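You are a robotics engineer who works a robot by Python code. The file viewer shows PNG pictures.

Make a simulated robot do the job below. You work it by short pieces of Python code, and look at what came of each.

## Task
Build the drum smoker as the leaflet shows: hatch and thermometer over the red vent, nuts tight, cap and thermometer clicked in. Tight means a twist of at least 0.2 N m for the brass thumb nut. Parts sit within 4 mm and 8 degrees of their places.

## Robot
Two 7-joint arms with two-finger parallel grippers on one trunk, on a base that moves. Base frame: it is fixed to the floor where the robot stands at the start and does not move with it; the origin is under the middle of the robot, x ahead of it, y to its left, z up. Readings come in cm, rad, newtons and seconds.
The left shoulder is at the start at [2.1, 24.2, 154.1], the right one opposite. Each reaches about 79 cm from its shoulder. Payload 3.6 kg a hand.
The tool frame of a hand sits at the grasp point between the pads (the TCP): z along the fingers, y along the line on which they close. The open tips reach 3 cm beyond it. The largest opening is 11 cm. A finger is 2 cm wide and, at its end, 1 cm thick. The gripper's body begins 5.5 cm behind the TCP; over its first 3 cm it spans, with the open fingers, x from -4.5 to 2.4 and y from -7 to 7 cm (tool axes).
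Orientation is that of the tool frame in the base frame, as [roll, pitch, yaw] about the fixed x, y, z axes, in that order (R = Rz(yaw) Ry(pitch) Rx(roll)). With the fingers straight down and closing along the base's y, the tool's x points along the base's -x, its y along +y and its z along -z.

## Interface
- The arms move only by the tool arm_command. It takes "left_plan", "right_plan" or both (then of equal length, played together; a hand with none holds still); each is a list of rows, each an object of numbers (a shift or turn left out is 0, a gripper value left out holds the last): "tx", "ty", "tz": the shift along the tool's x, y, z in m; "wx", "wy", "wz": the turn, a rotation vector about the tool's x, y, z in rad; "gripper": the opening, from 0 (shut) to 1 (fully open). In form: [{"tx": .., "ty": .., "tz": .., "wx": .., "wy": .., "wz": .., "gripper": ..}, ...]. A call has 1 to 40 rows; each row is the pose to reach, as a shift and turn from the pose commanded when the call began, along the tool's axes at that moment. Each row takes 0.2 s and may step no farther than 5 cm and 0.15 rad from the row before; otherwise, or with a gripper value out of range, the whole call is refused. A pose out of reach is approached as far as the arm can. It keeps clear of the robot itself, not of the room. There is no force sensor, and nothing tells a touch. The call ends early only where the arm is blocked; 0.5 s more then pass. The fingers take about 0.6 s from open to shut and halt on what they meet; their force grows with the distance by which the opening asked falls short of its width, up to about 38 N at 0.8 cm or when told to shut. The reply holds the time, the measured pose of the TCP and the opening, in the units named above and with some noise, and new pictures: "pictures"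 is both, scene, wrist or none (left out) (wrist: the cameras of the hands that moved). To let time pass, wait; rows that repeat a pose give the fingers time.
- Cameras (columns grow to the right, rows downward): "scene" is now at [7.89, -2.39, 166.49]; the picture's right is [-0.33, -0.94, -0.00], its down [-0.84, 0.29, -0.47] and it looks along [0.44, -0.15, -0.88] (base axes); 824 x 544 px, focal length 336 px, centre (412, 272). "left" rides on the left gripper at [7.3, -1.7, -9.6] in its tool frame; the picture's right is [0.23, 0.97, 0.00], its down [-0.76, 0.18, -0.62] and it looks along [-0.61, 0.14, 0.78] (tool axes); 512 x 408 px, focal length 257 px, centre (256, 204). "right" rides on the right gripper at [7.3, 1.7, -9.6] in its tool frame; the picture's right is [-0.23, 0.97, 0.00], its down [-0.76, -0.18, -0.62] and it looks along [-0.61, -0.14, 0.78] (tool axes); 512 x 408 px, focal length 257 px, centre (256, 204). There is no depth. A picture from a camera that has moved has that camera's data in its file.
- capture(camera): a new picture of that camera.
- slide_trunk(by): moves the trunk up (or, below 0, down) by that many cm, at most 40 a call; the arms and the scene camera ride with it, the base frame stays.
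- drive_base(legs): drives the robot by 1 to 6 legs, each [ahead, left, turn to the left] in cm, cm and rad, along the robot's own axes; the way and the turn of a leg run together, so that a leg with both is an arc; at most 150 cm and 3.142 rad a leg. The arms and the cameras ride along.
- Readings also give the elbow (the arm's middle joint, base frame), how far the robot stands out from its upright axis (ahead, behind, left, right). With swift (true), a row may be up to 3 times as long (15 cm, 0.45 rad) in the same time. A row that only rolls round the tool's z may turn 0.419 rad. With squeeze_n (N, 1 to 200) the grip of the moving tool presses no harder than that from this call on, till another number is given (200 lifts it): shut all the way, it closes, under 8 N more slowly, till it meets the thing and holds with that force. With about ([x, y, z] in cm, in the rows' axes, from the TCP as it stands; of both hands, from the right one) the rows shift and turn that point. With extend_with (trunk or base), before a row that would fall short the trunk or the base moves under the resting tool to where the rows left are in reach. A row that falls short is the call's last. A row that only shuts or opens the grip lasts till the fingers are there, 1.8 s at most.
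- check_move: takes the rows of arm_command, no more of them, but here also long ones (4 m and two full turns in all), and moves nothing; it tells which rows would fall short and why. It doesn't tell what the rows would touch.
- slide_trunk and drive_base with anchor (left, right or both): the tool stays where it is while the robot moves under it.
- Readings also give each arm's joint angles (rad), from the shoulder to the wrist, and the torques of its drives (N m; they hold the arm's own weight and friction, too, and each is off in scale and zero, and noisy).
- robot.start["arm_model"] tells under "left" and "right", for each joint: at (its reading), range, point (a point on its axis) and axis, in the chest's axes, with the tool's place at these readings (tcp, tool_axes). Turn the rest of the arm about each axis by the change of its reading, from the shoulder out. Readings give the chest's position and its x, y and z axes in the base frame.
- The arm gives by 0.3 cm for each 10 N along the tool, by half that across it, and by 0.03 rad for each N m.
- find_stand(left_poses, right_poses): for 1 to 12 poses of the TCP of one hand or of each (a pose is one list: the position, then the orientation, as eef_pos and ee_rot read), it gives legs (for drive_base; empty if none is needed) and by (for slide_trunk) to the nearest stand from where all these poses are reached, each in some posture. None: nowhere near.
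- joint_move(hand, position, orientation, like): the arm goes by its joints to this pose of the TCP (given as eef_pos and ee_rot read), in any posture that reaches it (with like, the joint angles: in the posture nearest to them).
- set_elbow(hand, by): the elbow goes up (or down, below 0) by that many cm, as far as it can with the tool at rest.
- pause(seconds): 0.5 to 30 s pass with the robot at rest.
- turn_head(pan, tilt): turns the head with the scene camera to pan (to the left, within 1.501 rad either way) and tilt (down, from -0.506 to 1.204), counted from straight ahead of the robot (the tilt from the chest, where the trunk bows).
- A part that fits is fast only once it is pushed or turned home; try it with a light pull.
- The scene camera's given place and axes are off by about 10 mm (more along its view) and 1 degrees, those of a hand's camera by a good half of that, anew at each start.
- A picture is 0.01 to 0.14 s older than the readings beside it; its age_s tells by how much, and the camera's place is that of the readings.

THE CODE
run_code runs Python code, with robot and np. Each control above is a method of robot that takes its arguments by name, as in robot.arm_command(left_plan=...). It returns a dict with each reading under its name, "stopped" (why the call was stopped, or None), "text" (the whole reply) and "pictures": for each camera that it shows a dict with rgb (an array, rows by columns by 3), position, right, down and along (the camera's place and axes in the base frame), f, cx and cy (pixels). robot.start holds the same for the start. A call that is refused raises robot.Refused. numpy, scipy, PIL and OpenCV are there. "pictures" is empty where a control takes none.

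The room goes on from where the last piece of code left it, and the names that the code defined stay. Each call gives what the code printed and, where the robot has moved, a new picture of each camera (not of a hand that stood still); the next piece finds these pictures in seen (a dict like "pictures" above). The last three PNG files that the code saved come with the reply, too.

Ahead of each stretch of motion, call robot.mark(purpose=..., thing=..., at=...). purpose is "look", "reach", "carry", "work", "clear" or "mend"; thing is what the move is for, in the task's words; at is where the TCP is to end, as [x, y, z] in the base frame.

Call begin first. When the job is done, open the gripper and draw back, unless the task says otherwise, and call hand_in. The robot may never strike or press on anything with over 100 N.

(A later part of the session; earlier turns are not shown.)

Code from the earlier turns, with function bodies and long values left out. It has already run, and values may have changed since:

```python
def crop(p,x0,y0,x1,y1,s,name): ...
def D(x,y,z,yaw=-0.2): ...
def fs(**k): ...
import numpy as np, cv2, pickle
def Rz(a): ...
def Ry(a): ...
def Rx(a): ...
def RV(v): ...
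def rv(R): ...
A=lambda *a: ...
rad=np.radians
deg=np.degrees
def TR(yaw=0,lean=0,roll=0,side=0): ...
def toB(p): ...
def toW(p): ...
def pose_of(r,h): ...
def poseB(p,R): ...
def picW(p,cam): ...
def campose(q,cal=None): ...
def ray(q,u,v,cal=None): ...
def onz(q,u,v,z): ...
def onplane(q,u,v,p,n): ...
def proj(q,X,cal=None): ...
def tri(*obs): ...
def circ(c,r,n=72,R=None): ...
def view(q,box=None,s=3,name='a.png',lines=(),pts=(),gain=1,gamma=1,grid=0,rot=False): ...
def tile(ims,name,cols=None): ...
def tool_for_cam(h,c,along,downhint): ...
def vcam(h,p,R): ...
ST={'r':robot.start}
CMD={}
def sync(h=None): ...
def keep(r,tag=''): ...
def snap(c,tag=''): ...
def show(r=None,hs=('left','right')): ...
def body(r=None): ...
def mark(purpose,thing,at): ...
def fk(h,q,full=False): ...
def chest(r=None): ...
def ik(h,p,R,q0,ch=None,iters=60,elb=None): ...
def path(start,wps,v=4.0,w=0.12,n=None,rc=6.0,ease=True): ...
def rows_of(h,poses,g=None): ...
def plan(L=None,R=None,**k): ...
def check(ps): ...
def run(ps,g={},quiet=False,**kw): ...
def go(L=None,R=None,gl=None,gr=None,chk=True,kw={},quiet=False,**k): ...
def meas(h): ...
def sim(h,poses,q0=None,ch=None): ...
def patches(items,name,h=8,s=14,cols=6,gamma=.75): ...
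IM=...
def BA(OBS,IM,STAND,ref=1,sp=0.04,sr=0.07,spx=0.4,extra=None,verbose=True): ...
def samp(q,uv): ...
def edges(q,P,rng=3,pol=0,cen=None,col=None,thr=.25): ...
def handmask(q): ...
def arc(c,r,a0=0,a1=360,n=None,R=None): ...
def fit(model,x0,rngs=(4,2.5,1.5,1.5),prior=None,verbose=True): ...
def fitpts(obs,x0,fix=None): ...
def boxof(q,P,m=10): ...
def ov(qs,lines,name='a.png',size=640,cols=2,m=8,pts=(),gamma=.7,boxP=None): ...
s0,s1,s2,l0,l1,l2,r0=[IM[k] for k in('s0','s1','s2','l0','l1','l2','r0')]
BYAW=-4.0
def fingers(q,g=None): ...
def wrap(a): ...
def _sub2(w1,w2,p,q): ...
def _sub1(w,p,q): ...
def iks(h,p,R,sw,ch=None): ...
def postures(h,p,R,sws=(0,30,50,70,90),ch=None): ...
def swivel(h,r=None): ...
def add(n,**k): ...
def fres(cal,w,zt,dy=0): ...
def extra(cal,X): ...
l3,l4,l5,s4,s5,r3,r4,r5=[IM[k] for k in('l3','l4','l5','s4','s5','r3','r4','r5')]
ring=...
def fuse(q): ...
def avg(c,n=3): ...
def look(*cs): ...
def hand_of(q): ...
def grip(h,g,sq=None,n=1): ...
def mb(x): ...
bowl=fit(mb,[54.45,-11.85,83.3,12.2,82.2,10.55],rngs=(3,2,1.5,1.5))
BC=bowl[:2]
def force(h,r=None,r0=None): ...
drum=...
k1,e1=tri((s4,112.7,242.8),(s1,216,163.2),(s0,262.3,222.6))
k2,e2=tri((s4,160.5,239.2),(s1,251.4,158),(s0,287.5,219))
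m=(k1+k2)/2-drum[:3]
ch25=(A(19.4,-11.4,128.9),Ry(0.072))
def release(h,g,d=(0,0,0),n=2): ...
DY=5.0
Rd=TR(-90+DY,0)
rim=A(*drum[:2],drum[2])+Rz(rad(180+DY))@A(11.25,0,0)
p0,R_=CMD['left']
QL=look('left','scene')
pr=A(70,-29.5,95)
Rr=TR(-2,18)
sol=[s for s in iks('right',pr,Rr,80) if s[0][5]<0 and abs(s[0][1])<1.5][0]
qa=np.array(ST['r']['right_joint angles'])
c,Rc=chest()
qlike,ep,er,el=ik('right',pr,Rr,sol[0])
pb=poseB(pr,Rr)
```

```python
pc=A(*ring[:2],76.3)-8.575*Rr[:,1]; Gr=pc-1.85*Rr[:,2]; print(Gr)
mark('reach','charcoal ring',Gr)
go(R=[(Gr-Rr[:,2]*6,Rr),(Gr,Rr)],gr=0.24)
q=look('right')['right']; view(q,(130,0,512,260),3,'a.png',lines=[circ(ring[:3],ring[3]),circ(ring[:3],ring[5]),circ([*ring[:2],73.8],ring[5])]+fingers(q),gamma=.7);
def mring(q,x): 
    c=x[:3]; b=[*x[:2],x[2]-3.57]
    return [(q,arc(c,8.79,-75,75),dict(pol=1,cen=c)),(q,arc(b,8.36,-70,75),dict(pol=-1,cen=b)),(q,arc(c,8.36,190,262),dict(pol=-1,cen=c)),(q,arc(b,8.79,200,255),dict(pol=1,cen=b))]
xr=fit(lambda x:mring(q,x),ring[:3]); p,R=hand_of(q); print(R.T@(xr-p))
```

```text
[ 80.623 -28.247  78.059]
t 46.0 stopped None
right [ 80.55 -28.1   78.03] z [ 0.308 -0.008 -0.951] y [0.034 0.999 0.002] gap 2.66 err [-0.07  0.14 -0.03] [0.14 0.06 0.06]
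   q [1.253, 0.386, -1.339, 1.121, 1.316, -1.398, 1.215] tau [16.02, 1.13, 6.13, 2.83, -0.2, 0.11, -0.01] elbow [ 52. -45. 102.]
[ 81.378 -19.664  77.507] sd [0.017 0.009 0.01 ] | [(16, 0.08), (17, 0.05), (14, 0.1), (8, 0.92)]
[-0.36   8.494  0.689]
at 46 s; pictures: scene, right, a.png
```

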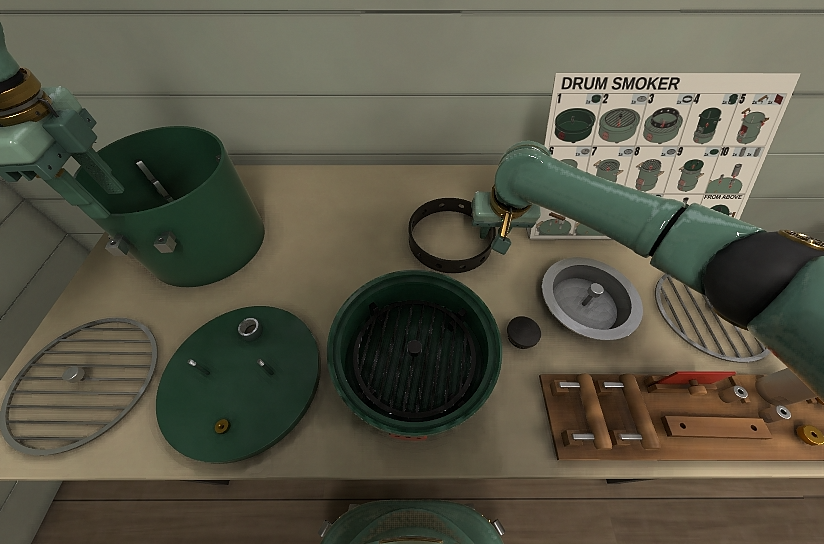

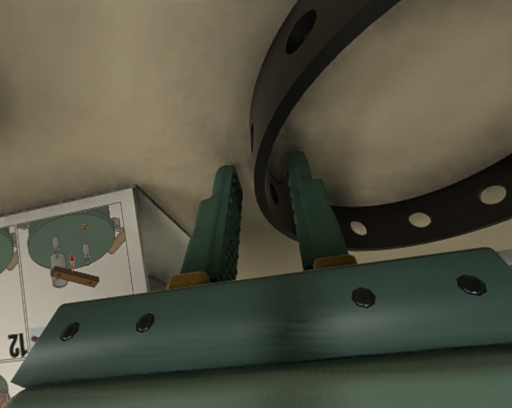

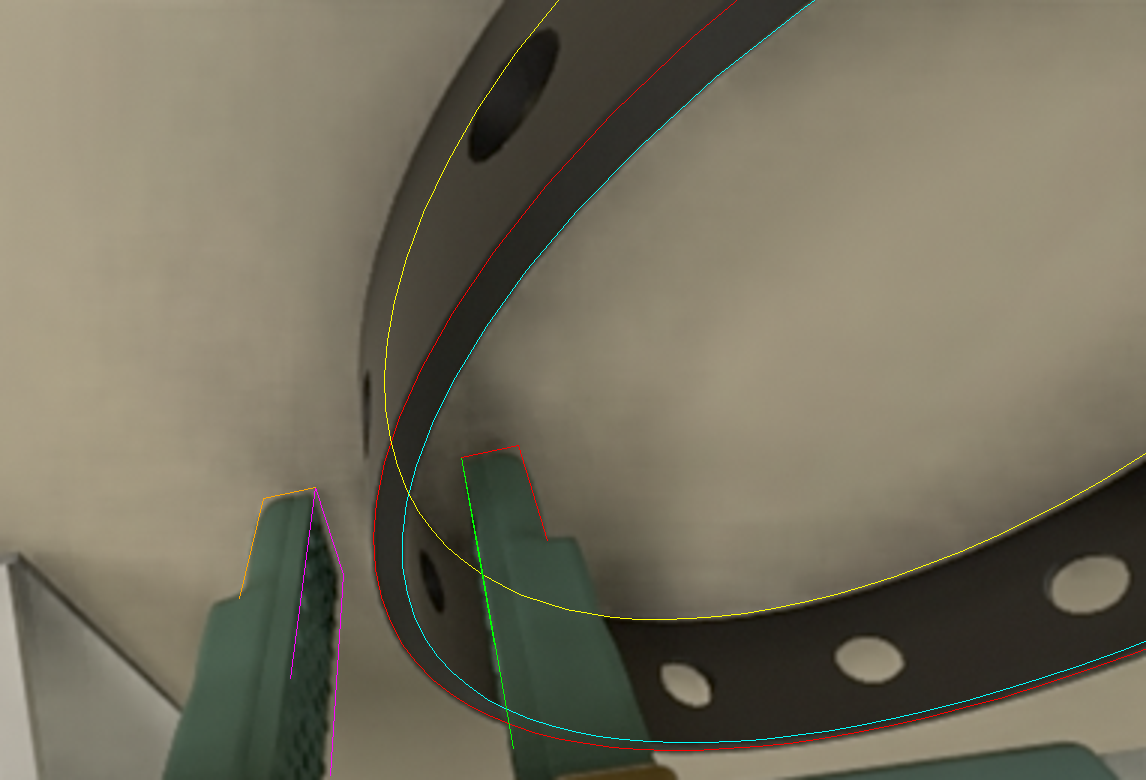

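```python
grip('right',0)
q=look('right')['right']; xr=fit(lambda x:mring(q,x),xr); p,R=hand_of(q); OFF=R.T@(xr-p); print(OFF)
pf=A(*BC,xr[2]+4.65)-Rr@OFF; print(pf)
mark('carry','charcoal ring',pf)
p0=CMD['right'][0]
go(R=[(p0+A(-1,0,12.5),Rr),(pf+A(.5,0,8.3),Rr),(pf+A(0,0,2.2),Rr)],rc=4)
Q=look('right','scene'); q=Q['right']; qs=Q['scene']
def tiltR(a,b): return Rx(rad(a))@Ry(rad(b))
def mring2(q,x):
    c=x[:3]; R=tiltR(*x[3:5]); b=c-3.57*R[:,2]
    return [(q,arc(c,8.79,-75,75,R=R),dict(cen=c)),(q,arc(b,8.36,-70,75,R=R),dict(cen=b)),(q,arc(c,8.36,190,262,R=R),dict(cen=c)),(q,arc(c,8.79,190,262,R=R),dict(cen=c)),(q,arc(b,8.79,200,255,R=R),dict(cen=b))]
p,R=hand_of(q); c=p+R@OFF; print(c)
ov([q,qs],[circ(c,8.79),circ(c-A(0,0,3.57),8.36),circ(bowl[:3],bowl[3]),circ([*BC,bowl[4]],bowl[5])],'a.png',size=760,gamma=.55)
```

```text
right gap 0.56 t 47.2 err [ 0.13  0.03 -0.14]
[ 81.577 -19.704  77.391] sd [0.017 0.014 0.01 ] | [(17, 0.07), (23, 0.1), (9, 0.17), (8, 1.34)]
[-0.409  8.533  0.741]
[ 53.576 -20.383  82.619]
t 50.2 stopped None
right [ 53.64 -20.26  84.69] z [ 0.306 -0.016 -0.952] y [ 0.035  0.999 -0.005] gap 0.56 err [ 0.06  0.13 -0.13] [-0.3   0.19 -0.02]
   q [1.344, 0.531, -1.672, 2.286, 1.482, -2.026, 2.473] tau [11.59, 0.35, 7.34, 3.58, -0.41, -0.16, 0.06] elbow [ 51. -49. 104.]
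[ 54.48  -11.789  84.16 ]
at 50 s; pictures: scene, right, a.png
```

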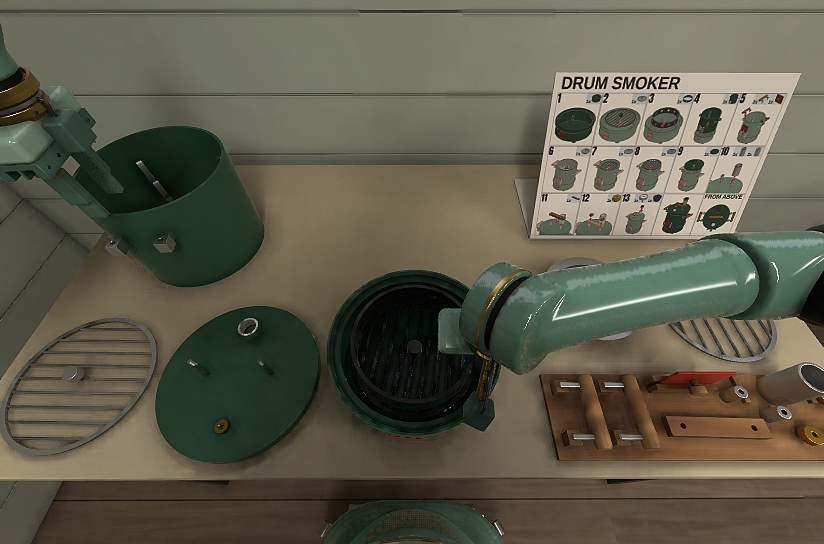

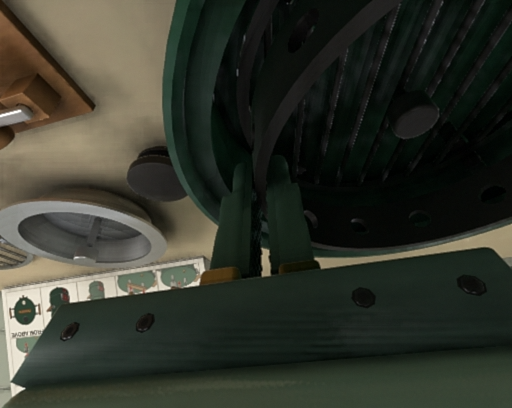

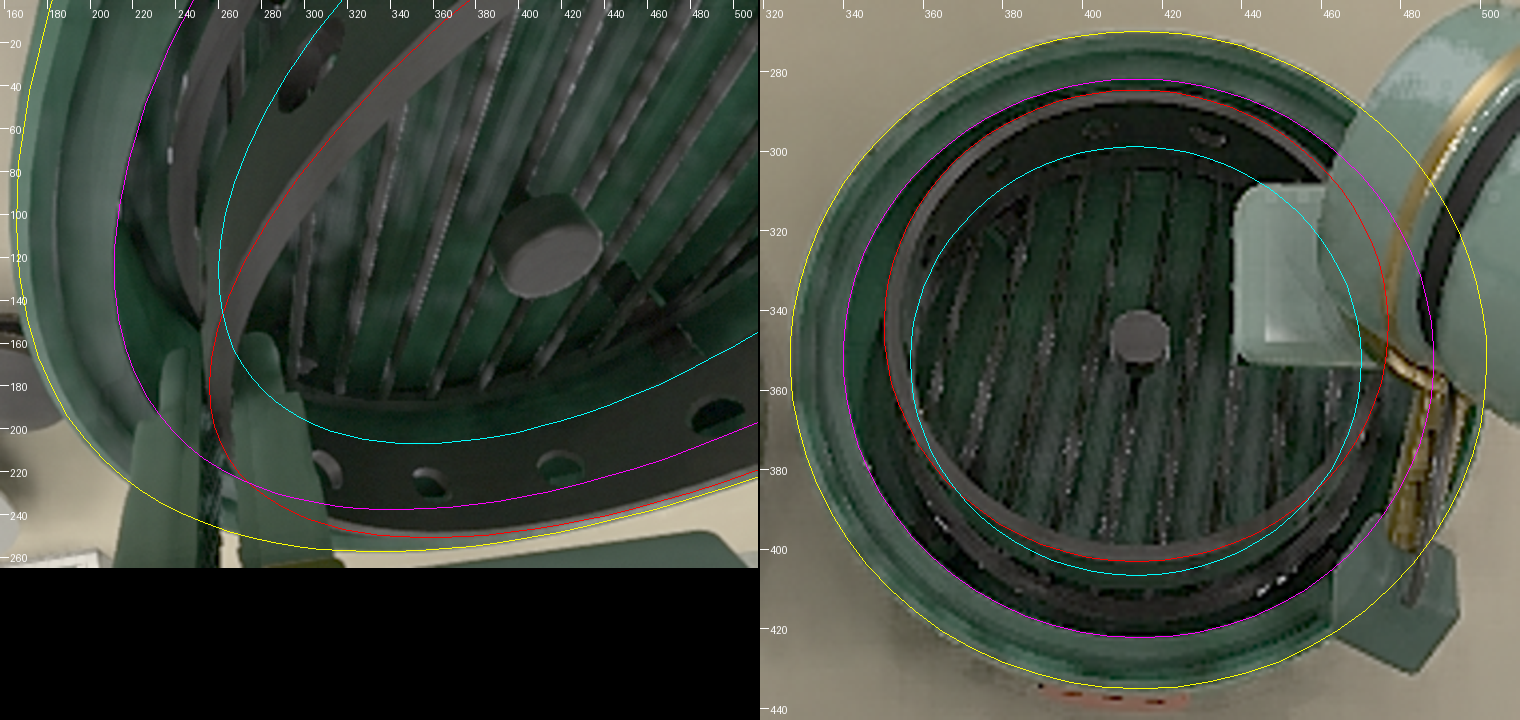

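```python
def mr3(x):
    c=x[:3]; R=tiltR(*x[3:5]); b=c-3.57*R[:,2]
    return [(q,arc(c,8.79,-50,30,R=R),dict(pol=1,cen=c,col=[-1,1,0],thr=.1)),(q,arc(c,8.36,-50,30,R=R),dict(pol=1,cen=c)),(q,arc(c,8.36,190,262,R=R),dict(pol=1,cen=c)),(q,arc(c,8.79,190,262,R=R),dict(pol=-1,cen=c)),
     (qs,arc(c,8.79,-30,240,R=R),dict(pol=-1,cen=c)),(qs,arc(c,8.36,-30,240,R=R),dict(pol=1,cen=c))]
xt=fit(mr3,[*c,-1,0],rngs=(3,2,1.5,1.5))
Rt=tiltR(*xt[3:5])
ov([q,qs],[circ(xt[:3],8.79,R=Rt),circ(xt[:3]-3.57*Rt[:,2],8.36,R=Rt),circ([*BC,78.45],9.5),circ([*BC,80.5],1.06)],'a.png',size=760,gamma=.55)
print('bottom centre',xt[:3]-3.57*Rt[:,2])
```

```text
[ 54.452 -11.861  84.222  -0.282   0.38 ] sd [0.014 0.013 0.02  0.157 0.117] | [(15, 0.34), (16, 0.24), (8, 0.79), (4, 1.18), (66, 0.27), (66, 0.36)]
bottom centre [ 54.428 -11.878  80.653]
at 50 s; pictures: a.png
```

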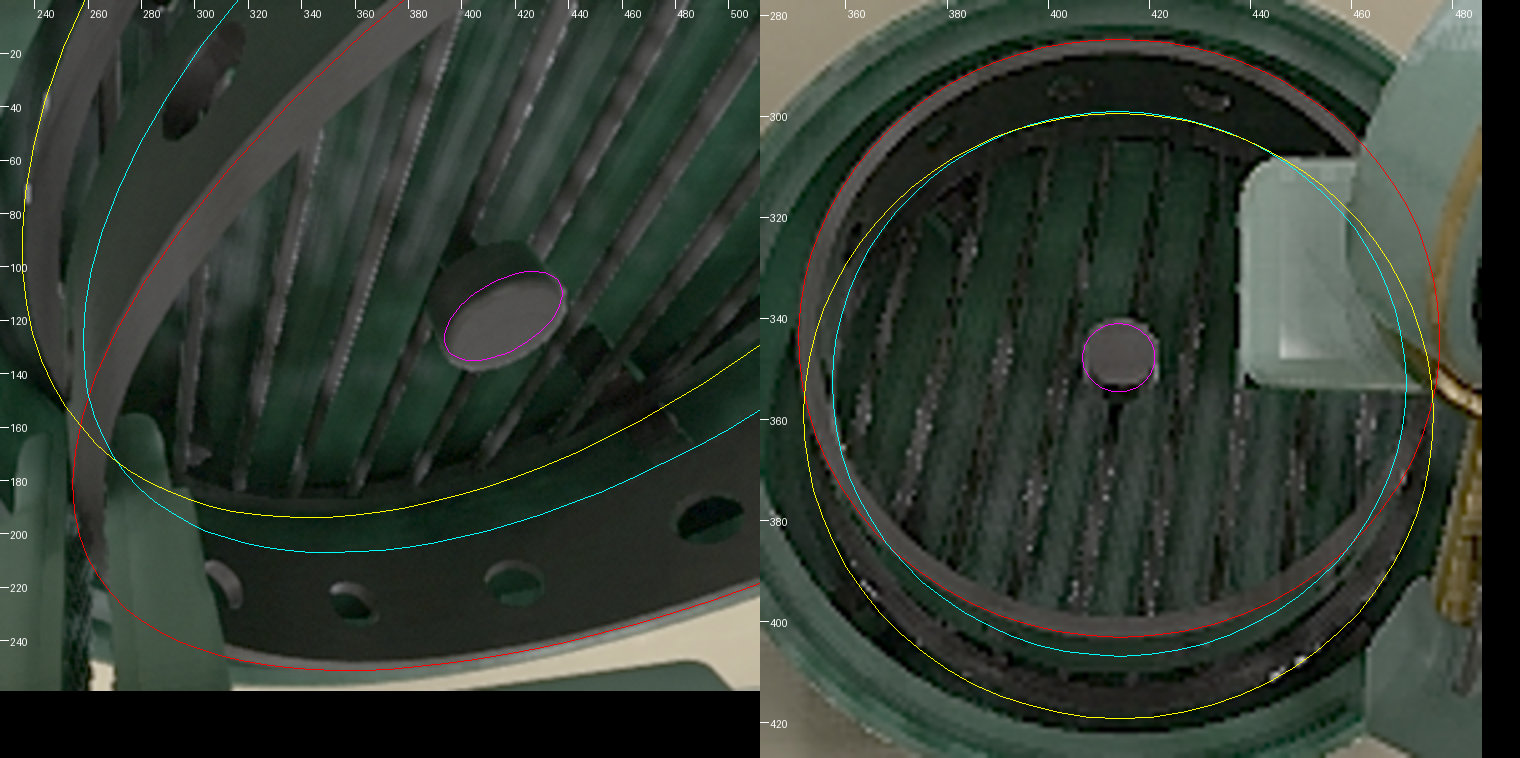

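```python
ra=ST['r']; p0,R_=CMD['right']
go(R=[(p0+A(.08,0,-2.25),R_)],v=.9)
print(force('right',r0=ra))
```

```text
t 51.5 stopped None
right [ 53.6  -20.32  82.5 ] z [ 0.306 -0.014 -0.952] y [ 0.035  0.999 -0.003] gap 0.56 err [-0.06  0.07 -0.07] [-0.19  0.19  0.01]
   q [1.288, 0.532, -1.688, 2.244, 1.391, -1.983, 2.426] tau [11.38, 0.17, 7.03, 3.94, -0.43, -0.29, 0.03] elbow [ 50. -49. 103.]
(array([ 1.5,  0.2, -0.1]), array([ 0.1 ,  0.31, -0.01]))
at 52 s; pictures: scene, right
```

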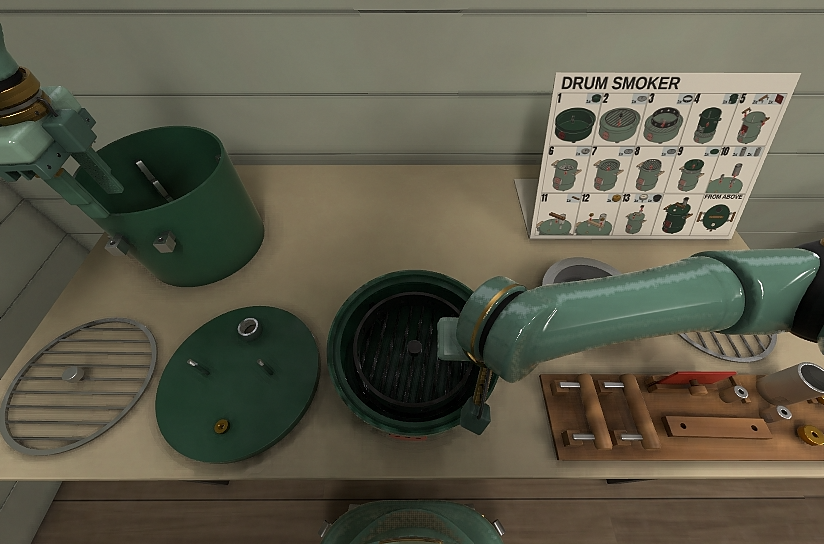

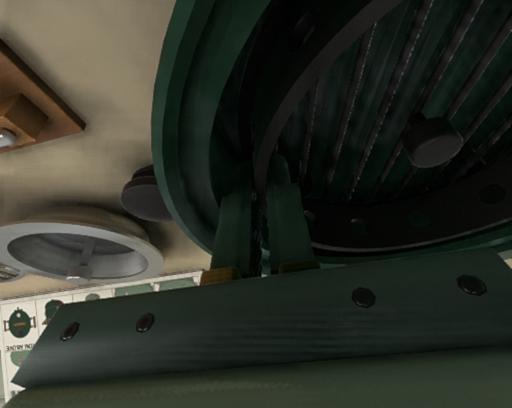

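```python
ra=ST['r']; p0,R_=CMD['right']
go(R=[(p0+A(0,0,-.22),R_)],v=.9); print(force('right',r0=ra))
mark('clear','charcoal ring',A(56,-42,90))
release('right',0.125,(0,0,.1))
p0,R_=CMD['right']
go(R=[(p0+A(0,0,8),R_),(A(56,-42,90),TR(0,10))],rc=3,gr=[None,None,None,.3,.4])
qs=look('scene')['scene']
xs=fit(lambda x:[(qs,arc(x[:3],8.79),dict(pol=-1,cen=x[:3])),(qs,arc(x[:3],8.36),dict(pol=1,cen=x[:3]))],[*BC,82],prior=[1,1,.05],rngs=(2,1.5,1.5))
mark('reach','drum',CMD['left'][0])
r=robot.slide_trunk(by=13,anchor='left'); ST['r']=r; show(); body(); print([l for l in r['text'].split('\n') if 'reach' in l]); sync('right')
Q=look()
ov([qs,Q['scene']],[circ(xs[:3],8.79),circ(bowl[:3],bowl[3])],'a.png',size=700,gamma=.5)
```

```text
t 52.0 stopped None
right [ 53.66 -20.22  82.42] z [ 0.306 -0.011 -0.952] y [ 0.035  0.999 -0.001] gap 0.56 err [0.   0.16 0.07] [-0.03  0.18  0.01]
   q [1.283, 0.536, -1.686, 2.243, 1.384, -1.974, 2.417] tau [10.15, -0.61, 5.42, 3.89, -0.13, -0.07, 0.05] elbow [ 50. -49. 103.]
(array([ 2.2, -1.8,  4.4]), array([0.29, 0.34, 0.1 ]))
t 55.4 stopped None
right [ 56.16 -42.1   90.12] z [ 0.171  0.002 -0.985] y [0.002 1.    0.003] gap 4.4 err [ 0.16 -0.1   0.12] [ 0.15  0.14 -0.12]
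   q [1.358, 1.309, -1.405, 2.323, 1.71, -1.669, 1.543] tau [8.01, 3.01, 6.31, 1.71, -0.13, -0.15, 0.01] elbow [ 35. -65. 112.]
[ 54.571 -11.884  81.812] sd [0.018 0.01  0.036] | [(90, 0.27), (88, 0.35)]
t 57.9 stopped None
left [69.52 30.33 98.23] z [ 0.002  0.001 -1.   ] y [0.996 0.089 0.003] gap 3.91 err [-0.01  0.05 -0.1 ] [ 0.07 -0.14  0.11]
   q [0.977, 0.799, -0.763, 1.222, 1.74, -2.053, -0.583] tau [14.02, 6.19, 6.05, 4.06, 0.13, -0.07, 0.04] elbow [ 41.  34. 116.]
right [ 56.04 -41.97 102.97] z [ 0.171  0.005 -0.985] y [-0.001  1.     0.005] gap 4.4 err [ 0.04  0.03 12.97] [0.26 0.15 0.07]
   q [1.117, 1.21, -1.211, 2.19, 1.749, -1.759, 1.504] tau [9.58, 5.04, 6.88, 2.22, 0.03, -0.15, 0.03] elbow [ 34. -64. 123.]
base [ 17.01 -11.23] 0.0010000000000000009 chest [ 19.337 -11.412 128.75 ] chest z [0.073 0.    0.997] out [58.8, 32.3, 52.7, 59.4] trunk [-40.2, 36.1] head [-0.002, 0.949]
[]
at 58 s; pictures: scene, right, a.png
```

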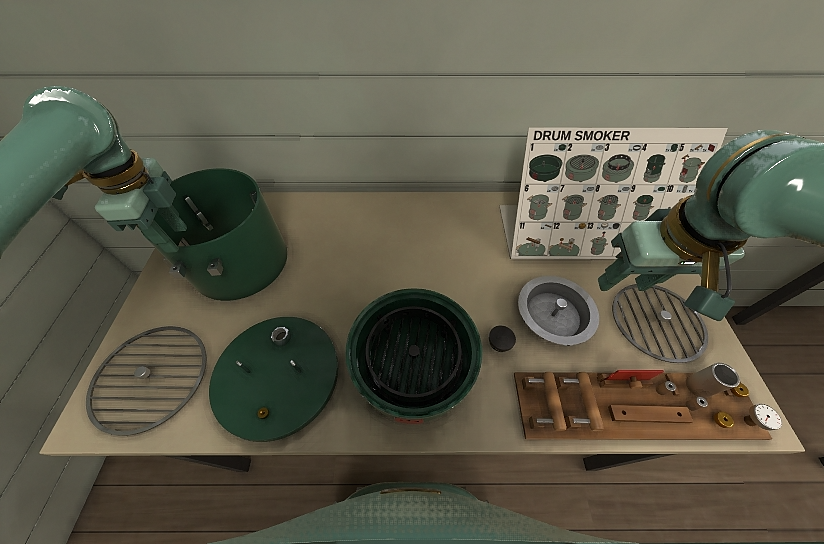

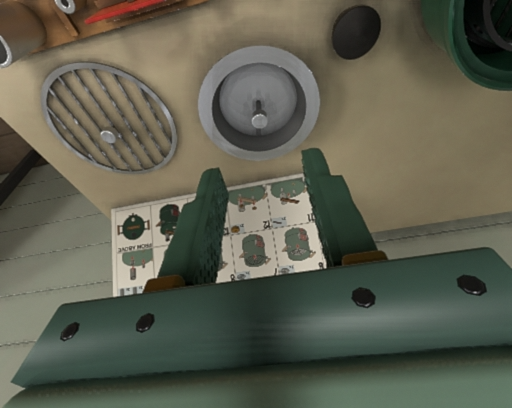

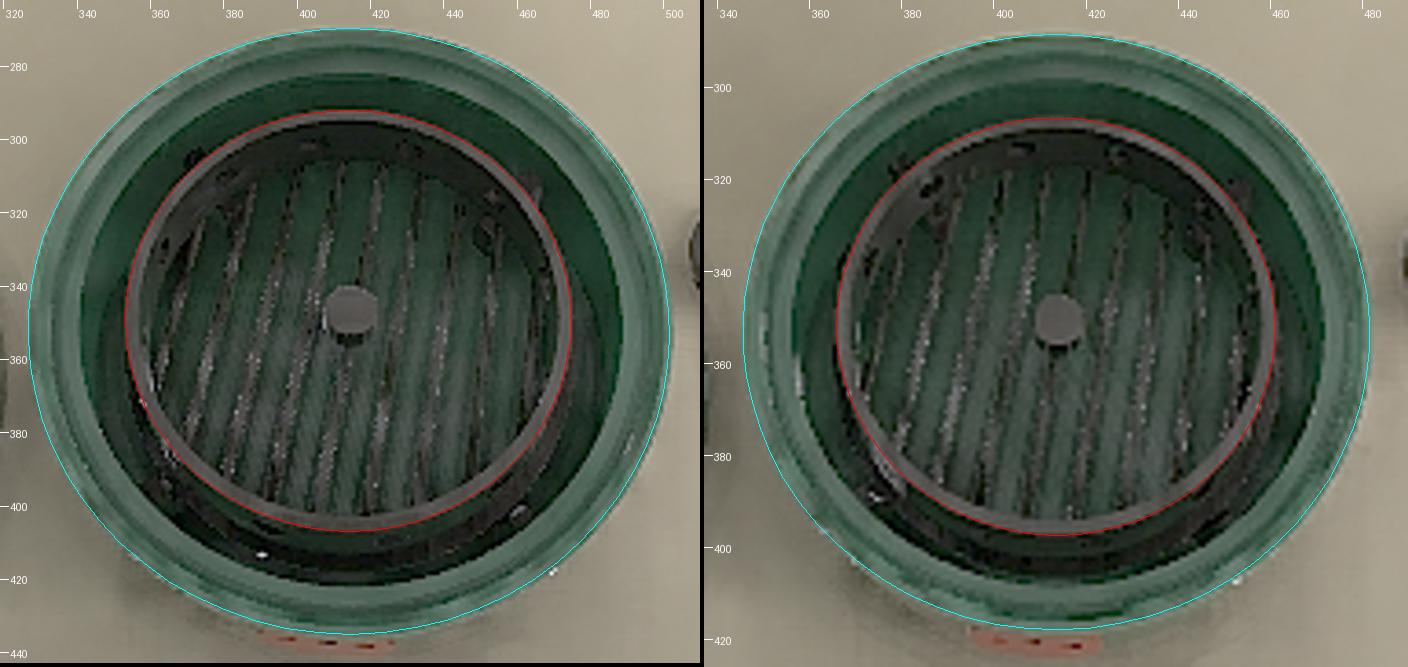

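```python
s6,l6,r6=Q['scene'],Q['left'],Q['right']; l6a=QL['left']; IM.update(s6=s6,l6=l6,r6=r6)
def md(x,q):
    c=x[:3]; return [(q,arc(c,11.5,112,235),dict(cen=c)),(q,arc(c,x[3],112,235),dict(cen=c)),(q,arc(c,11.5,-85,-40),dict(cen=c)),(q,arc([*c[:2],c[2]-19.05],x[3],-150,40),dict(cen=[*c[:2],c[2]-19.05]))]
xd=fit(lambda x:md(x,l6),[*drum[:3],11.1],rngs=(3,2,1.5,1.5))
xd=fit(lambda x:md(x,l6a),[*drum[:3],11.1],rngs=(3,2,1.5,1.5))
view(l6,(190,0,512,280),4.4,'a.png',lines=[circ(drum[:3],11.5),circ(drum[:3],11.1),circ([*drum[:2],73.78],11.1)],gamma=.65,grid=10)
view(l6,(215,35,285,175),8,'b.png',gamma=.8,grid=10);
```

```text
[80.972 31.189 92.877 11.004] sd [0.008 0.014 0.028 0.008] | [(21, 0.18), (22, 0.13), 0, (32, 0.18)]
[80.917 31.268 93.084 11.006] sd [0.01  0.017 0.033 0.01 ] | [(20, 0.31), (22, 0.29), 0, (34, 0.36)]
at 58 s; pictures: a.png, b.png
```

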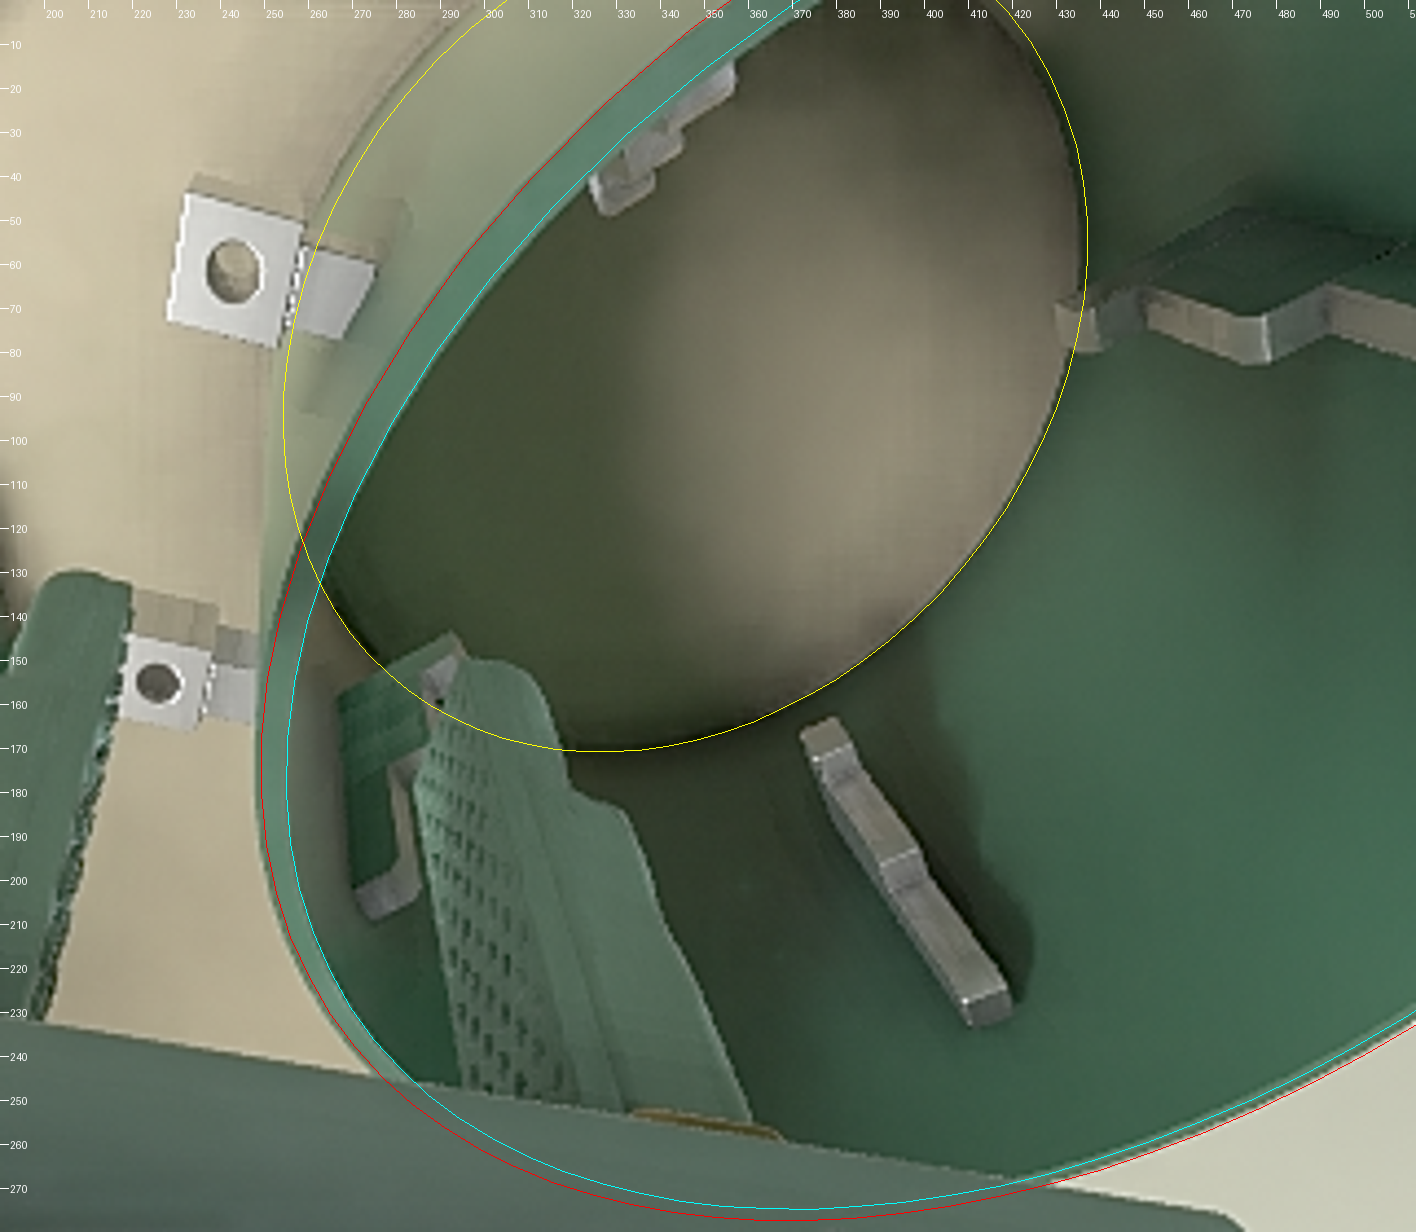

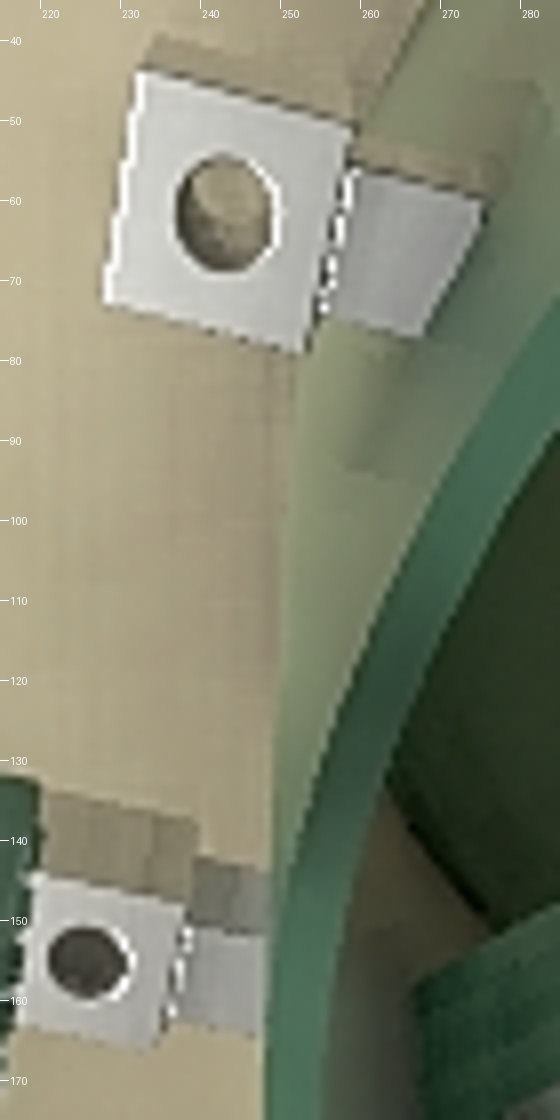

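```python
k1,e1=tri((s4,112.9,243),(s1,216.2,163.2),(l6,243.4,61.7));k2,e2=tri((s4,160.5,239.4),(s1,251.4,158),(l6,226.3,155.4));print(k1,e1,k2,e2)
DC=A(80.98,31.22,92.85)
m=(k1+k2)/2-DC; print(np.linalg.norm(k1-k2),m,np.linalg.norm(m[:2]),deg(np.arctan2(m[1],m[0])),deg(np.arctan2(*(k1-k2)[1::-1])))
Gd=DC+Rz(rad(185))@A(11.23,0,0)-A(0,0,2.5); print(Gd)
mark('reach','drum',Gd)
go([(Gd,Rd)],[(A(44,-49,95),TR(0,0))],v=3,gl=0.3)
Q=look(); l7,r7,s7=Q['left'],Q['right'],Q['scene']
view(l7,(130,0,512,280),3.4,'a.png',lines=[circ(DC,11.5),circ(DC,11.0),circ([*DC[:2],73.78],11.0)]+fingers(l7),gamma=.65)
view(r7,(130,0,512,200),4,'b.png',gamma=.8,grid=20);
```

```text
[67.785 33.543 88.964] [array([-0.2, -0.6]), array([0.3, 0.3]), array([-0.2, -0.5])] [68.44  26.608 88.968] [array([ 0.1, -0.3]), array([-0.1,  0.3]), array([-0.1,  0.1])]
6.966012312325452 [-12.868  -1.144  -3.884] 12.91840794925999 -174.91856290043484 95.39299230459379
[69.793 30.241 90.35 ]
t 59.7 stopped None
left [69.77 30.22 90.38] z [ 0.002  0.001 -1.   ] y [0.996 0.089 0.003] gap 3.31 err [-0.03 -0.02  0.03] [ 0.07 -0.14  0.11]
   q [0.897, 0.702, -0.763, 1.037, 1.539, -1.813, -0.789] tau [12.98, 6.28, 5.32, 4.41, 0.04, -0.02, 0.05] elbow [ 41.  32. 113.]
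right [ 44.  -48.9  95.2] z [ 0.002 -0.005 -1.   ] y [ 0.001  1.    -0.005] gap 4.4 err [-0.   0.1  0.2] [-0.26 -0.11 -0.03]
   q [0.833, 1.539, -1.323, 2.302, 1.548, -1.398, 1.246] tau [4.8, 7.15, 5.5, 2.13, 0.13, -0.06, -0.06] elbow [ 25. -67. 126.]
at 60 s; pictures: scene, right, left, a.png, b.png
```

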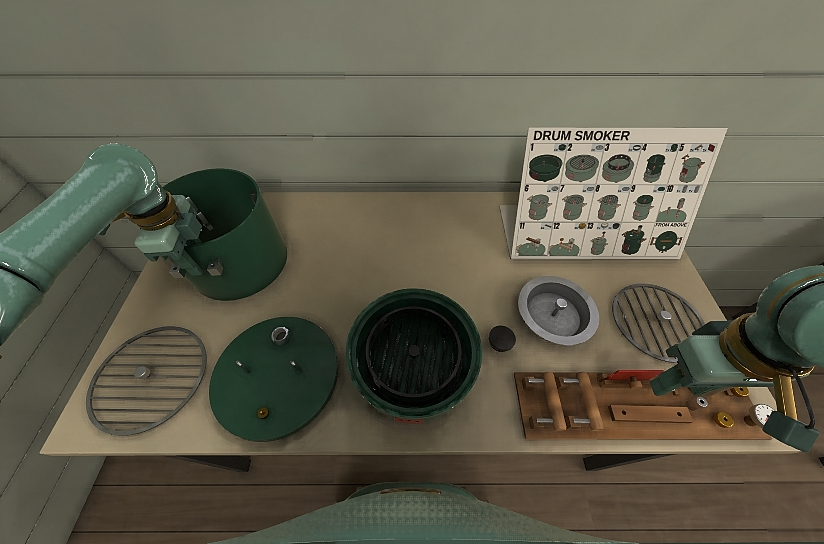

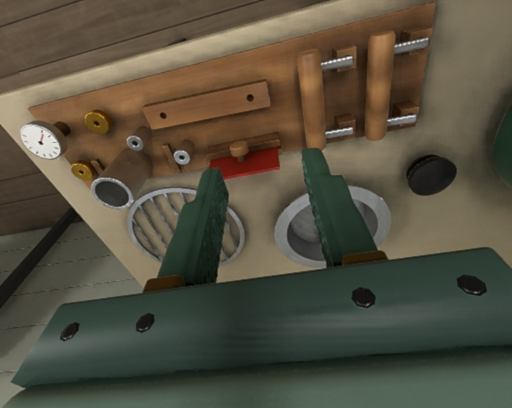

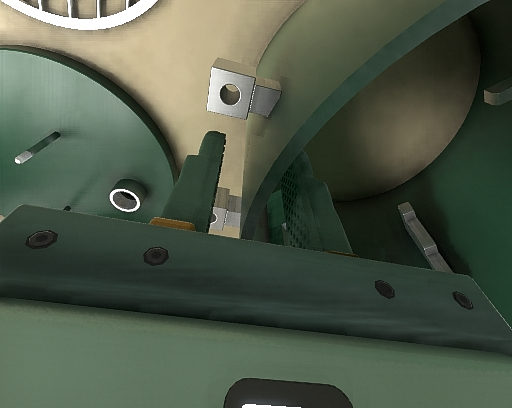

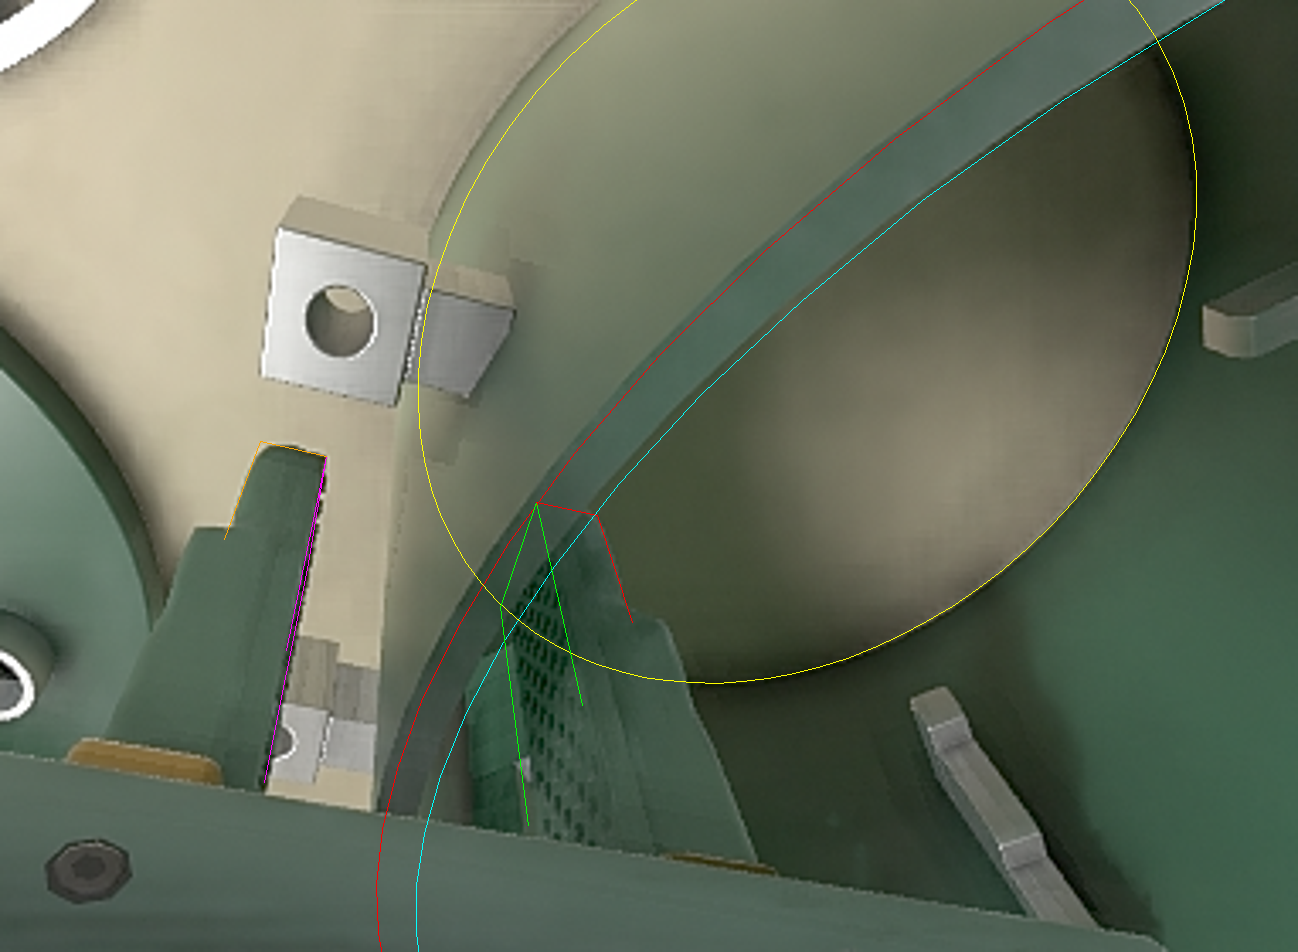

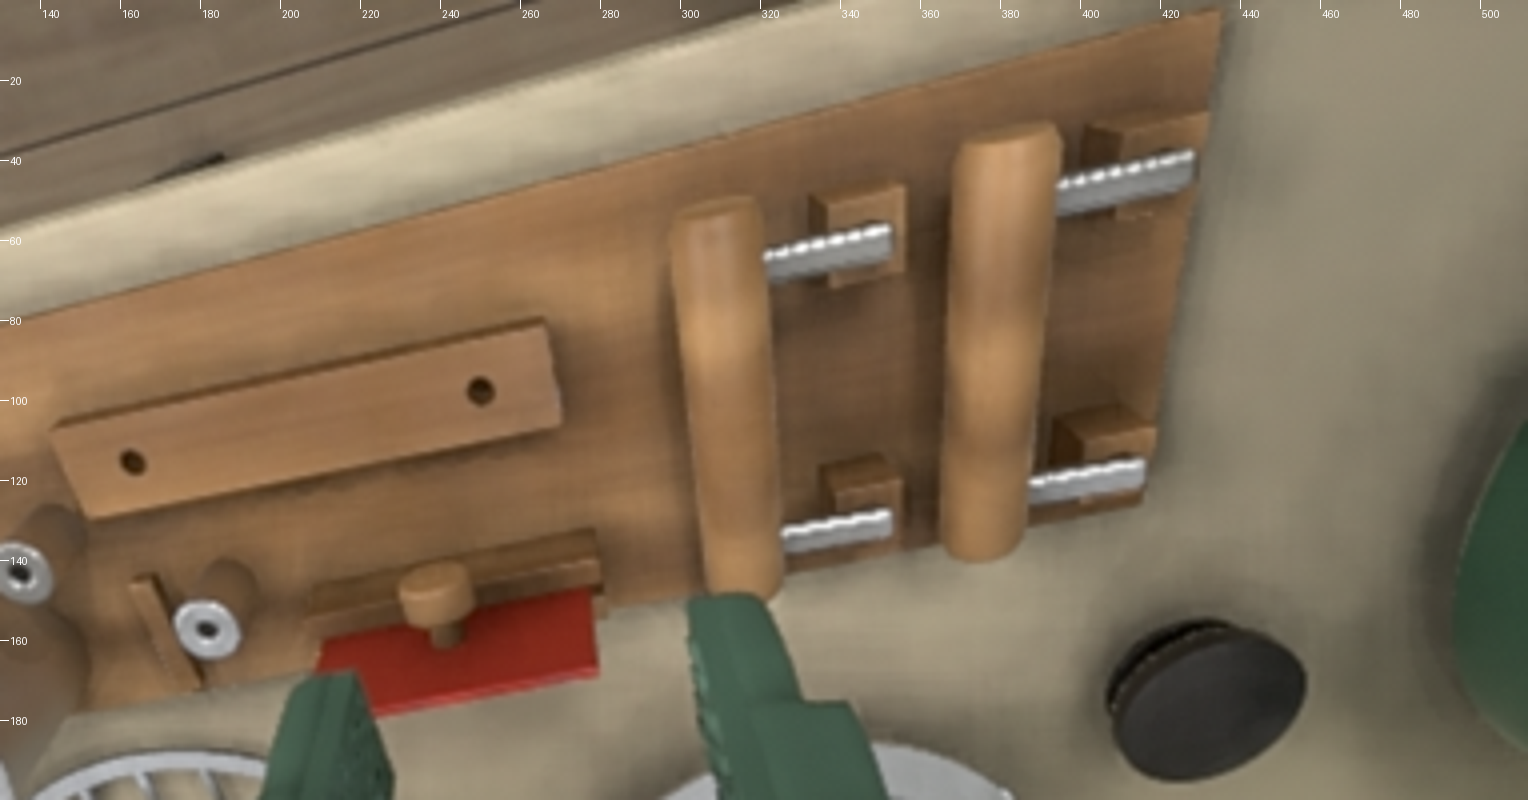

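```python
grip('left',0); ra=ST['r']
q=look('left')['left']
def md2(x,q,top=((115,180),),bot=((-160,30),)):
    c=x[:3]; R=tiltR(*x[3:5]); b=c-19.05*R[:,2]
    o=[]
    for a0,a1 in top: o+=[(q,arc(c,11.5,a0,a1,R=R,n=30),dict(cen=c)),(q,arc(c,11.0,a0,a1,R=R,n=30),dict(cen=c))]
    for a0,a1 in bot: o+=[(q,arc(b,11.0,a0,a1,R=R),dict(cen=b))]
    return o
xd=fit(lambda x:md2(x,q,((140,190),),((-125,20),)),[*DC,0,0],prior=[1,1,.05,.1,.1])
p,R=hand_of(q); OFFd=R.T@(xd[:3]-p); print(OFFd)
mark('carry','drum',A(53.7,-23.1,99))
p0=CMD['left'][0]
go([(p0+A(0,0,13.5),Rd)],v=3)
print(force('left',r0=ra))
Q=look('left','scene'); q=Q['left']; qs=Q['scene']; p,R=hand_of(q); c=p+R@OFFd
ov([q,qs],[circ(c,11.5),circ(c-A(0,0,19.05),11.5),circ(c-A(0,0,19.05),11.)],'a.png',size=760,boxP=[circ(c-A(0,0,19.05),13.5),circ(c-A(0,0,9),12)])
```

```text
left gap 0.54 t 60.2 err [-0.16 -0.1   0.  ]
[80.936 31.036 92.823  0.252 -0.154] sd [0.022 0.016 0.041 0.072 0.049] | [(13, 0.1), (17, 0.12), (27, 0.29)]
[-0.053 11.283 -2.426]
t 62.5 stopped None
left [ 69.72  30.18 103.81] z [-0.039 -0.005 -0.999] y [ 0.995  0.09  -0.04 ] gap 0.55 err [-0.08 -0.06 -0.04] [-0.26  2.25  0.17]
   q [1.114, 0.812, -0.805, 1.222, 1.937, -2.265, -0.44] tau [19.8, 5.95, 11.07, 6.3, -0.48, 0.46, -0.08] elbow [ 42.  34. 119.]
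(array([ -5.2,  -0.4, -11.6]), array([-0.14,  0.15,  0.23]))
at 63 s; pictures: scene, left, a.png
```

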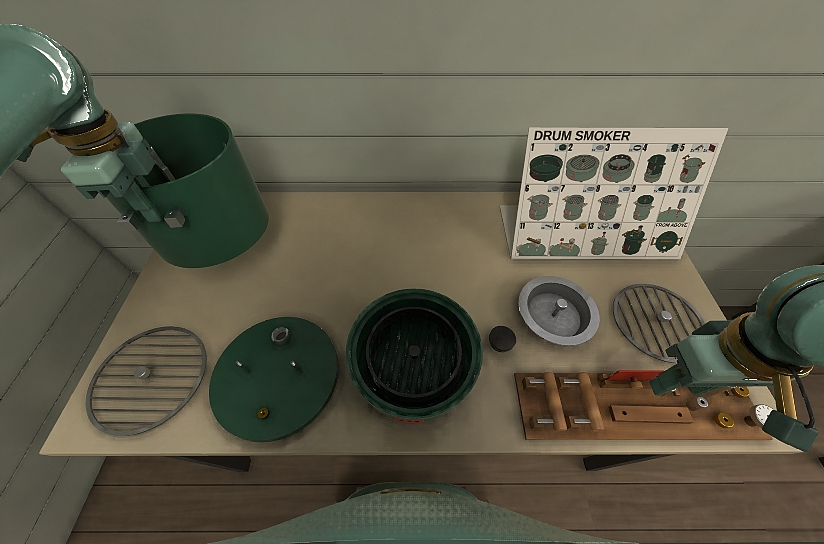

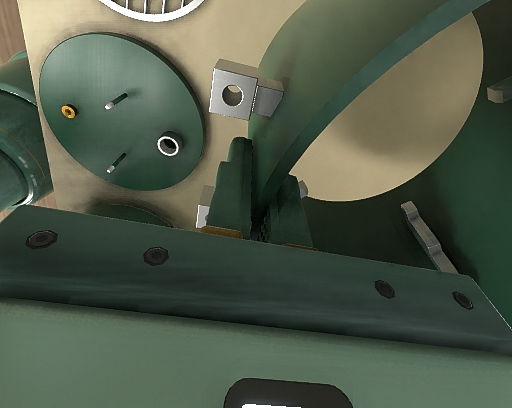

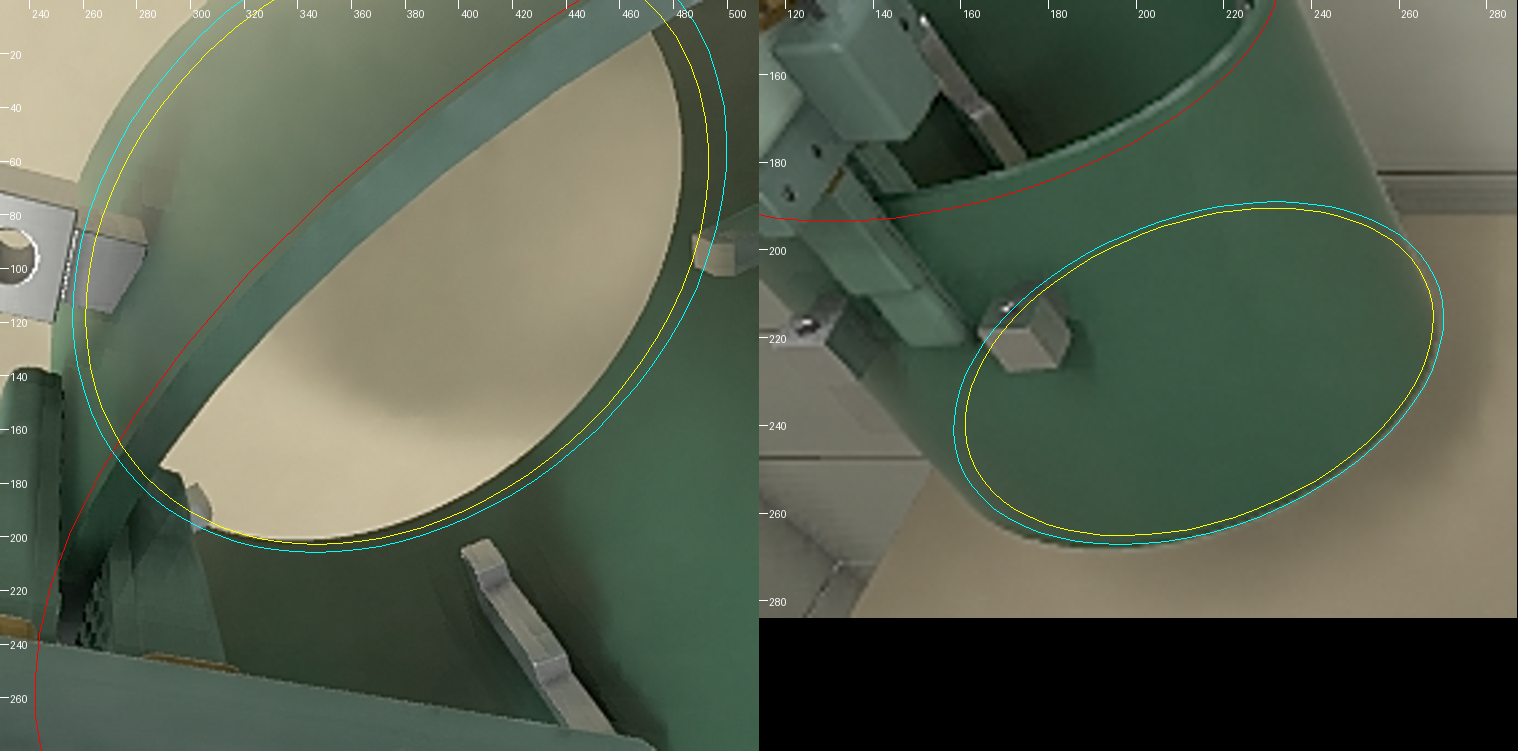

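```python
xd=fit(lambda x:md2(x,q,((140,190),),((-125,20),))+[(qs,arc(x[:3]-19.05*tiltR(*x[3:5])[:,2],11.5,135,280,R=tiltR(*x[3:5])),dict(pol=1,cen=x[:3]-[0,0,19])),(qs,arc(x[:3],11.5,-60,60,R=tiltR(*x[3:5])),dict(pol=1,cen=x[:3]))],[*c,-.2,2.3],rngs=(4,3,2,1.5))
Rdr=tiltR(*xd[3:5])@Rz(rad(5.2))   # drum frame: -x towards the gripped sockets
p,R=hand_of(q); print('in hand',R.T@(xd[:3]-p),R.T@Rdr[:,2])
# commanded pose -> drum pose (includes sag)
pc_,Rc_=CMD['left']; bot=xd[:3]-19.05*Rdr[:,2]
Tp=Rdr.T@(pc_-bot); TRm=Rdr.T@Rc_
Rgoal=Rz(rad(90+BYAW))
def drumpose(b): return (np.asarray(b)+Rgoal@Tp,Rgoal@TRm)
w1=drumpose(A(*BC,87.2)); w2=drumpose(A(*BC,85.0)); print(w1,w2[0])
ps=plan([w1,w2],v=3,w=.09,rc=1.5); print(check(ps),len(ps['left']),sim('left',ps['left']))
```

```text
[ 81.053  31.275 105.987  -0.324   2.306] sd [0.015 0.018 0.025 0.052 0.046] | [(13, 0.27), (16, 0.33), (27, 0.1), (36, 0.52), (29, 0.15)]
in hand [ 0.04  11.232 -2.557] [ 0.  0. -1.]
(array([ 53.715, -23.061, 103.656]), array([[-0.997,  0.073,  0.001],
       [ 0.073,  0.996,  0.041],
       [ 0.002,  0.041, -0.999]])) [ 53.715 -23.061 101.456]
every row is in reach 21 (array([ 1.362, -0.167, -1.537,  1.401,  1.951, -2.016,  2.152]), np.float64(0.0014091017926070612), array([ 50.456,   4.927, 120.357]))
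at 63 s; pictures: scene
```

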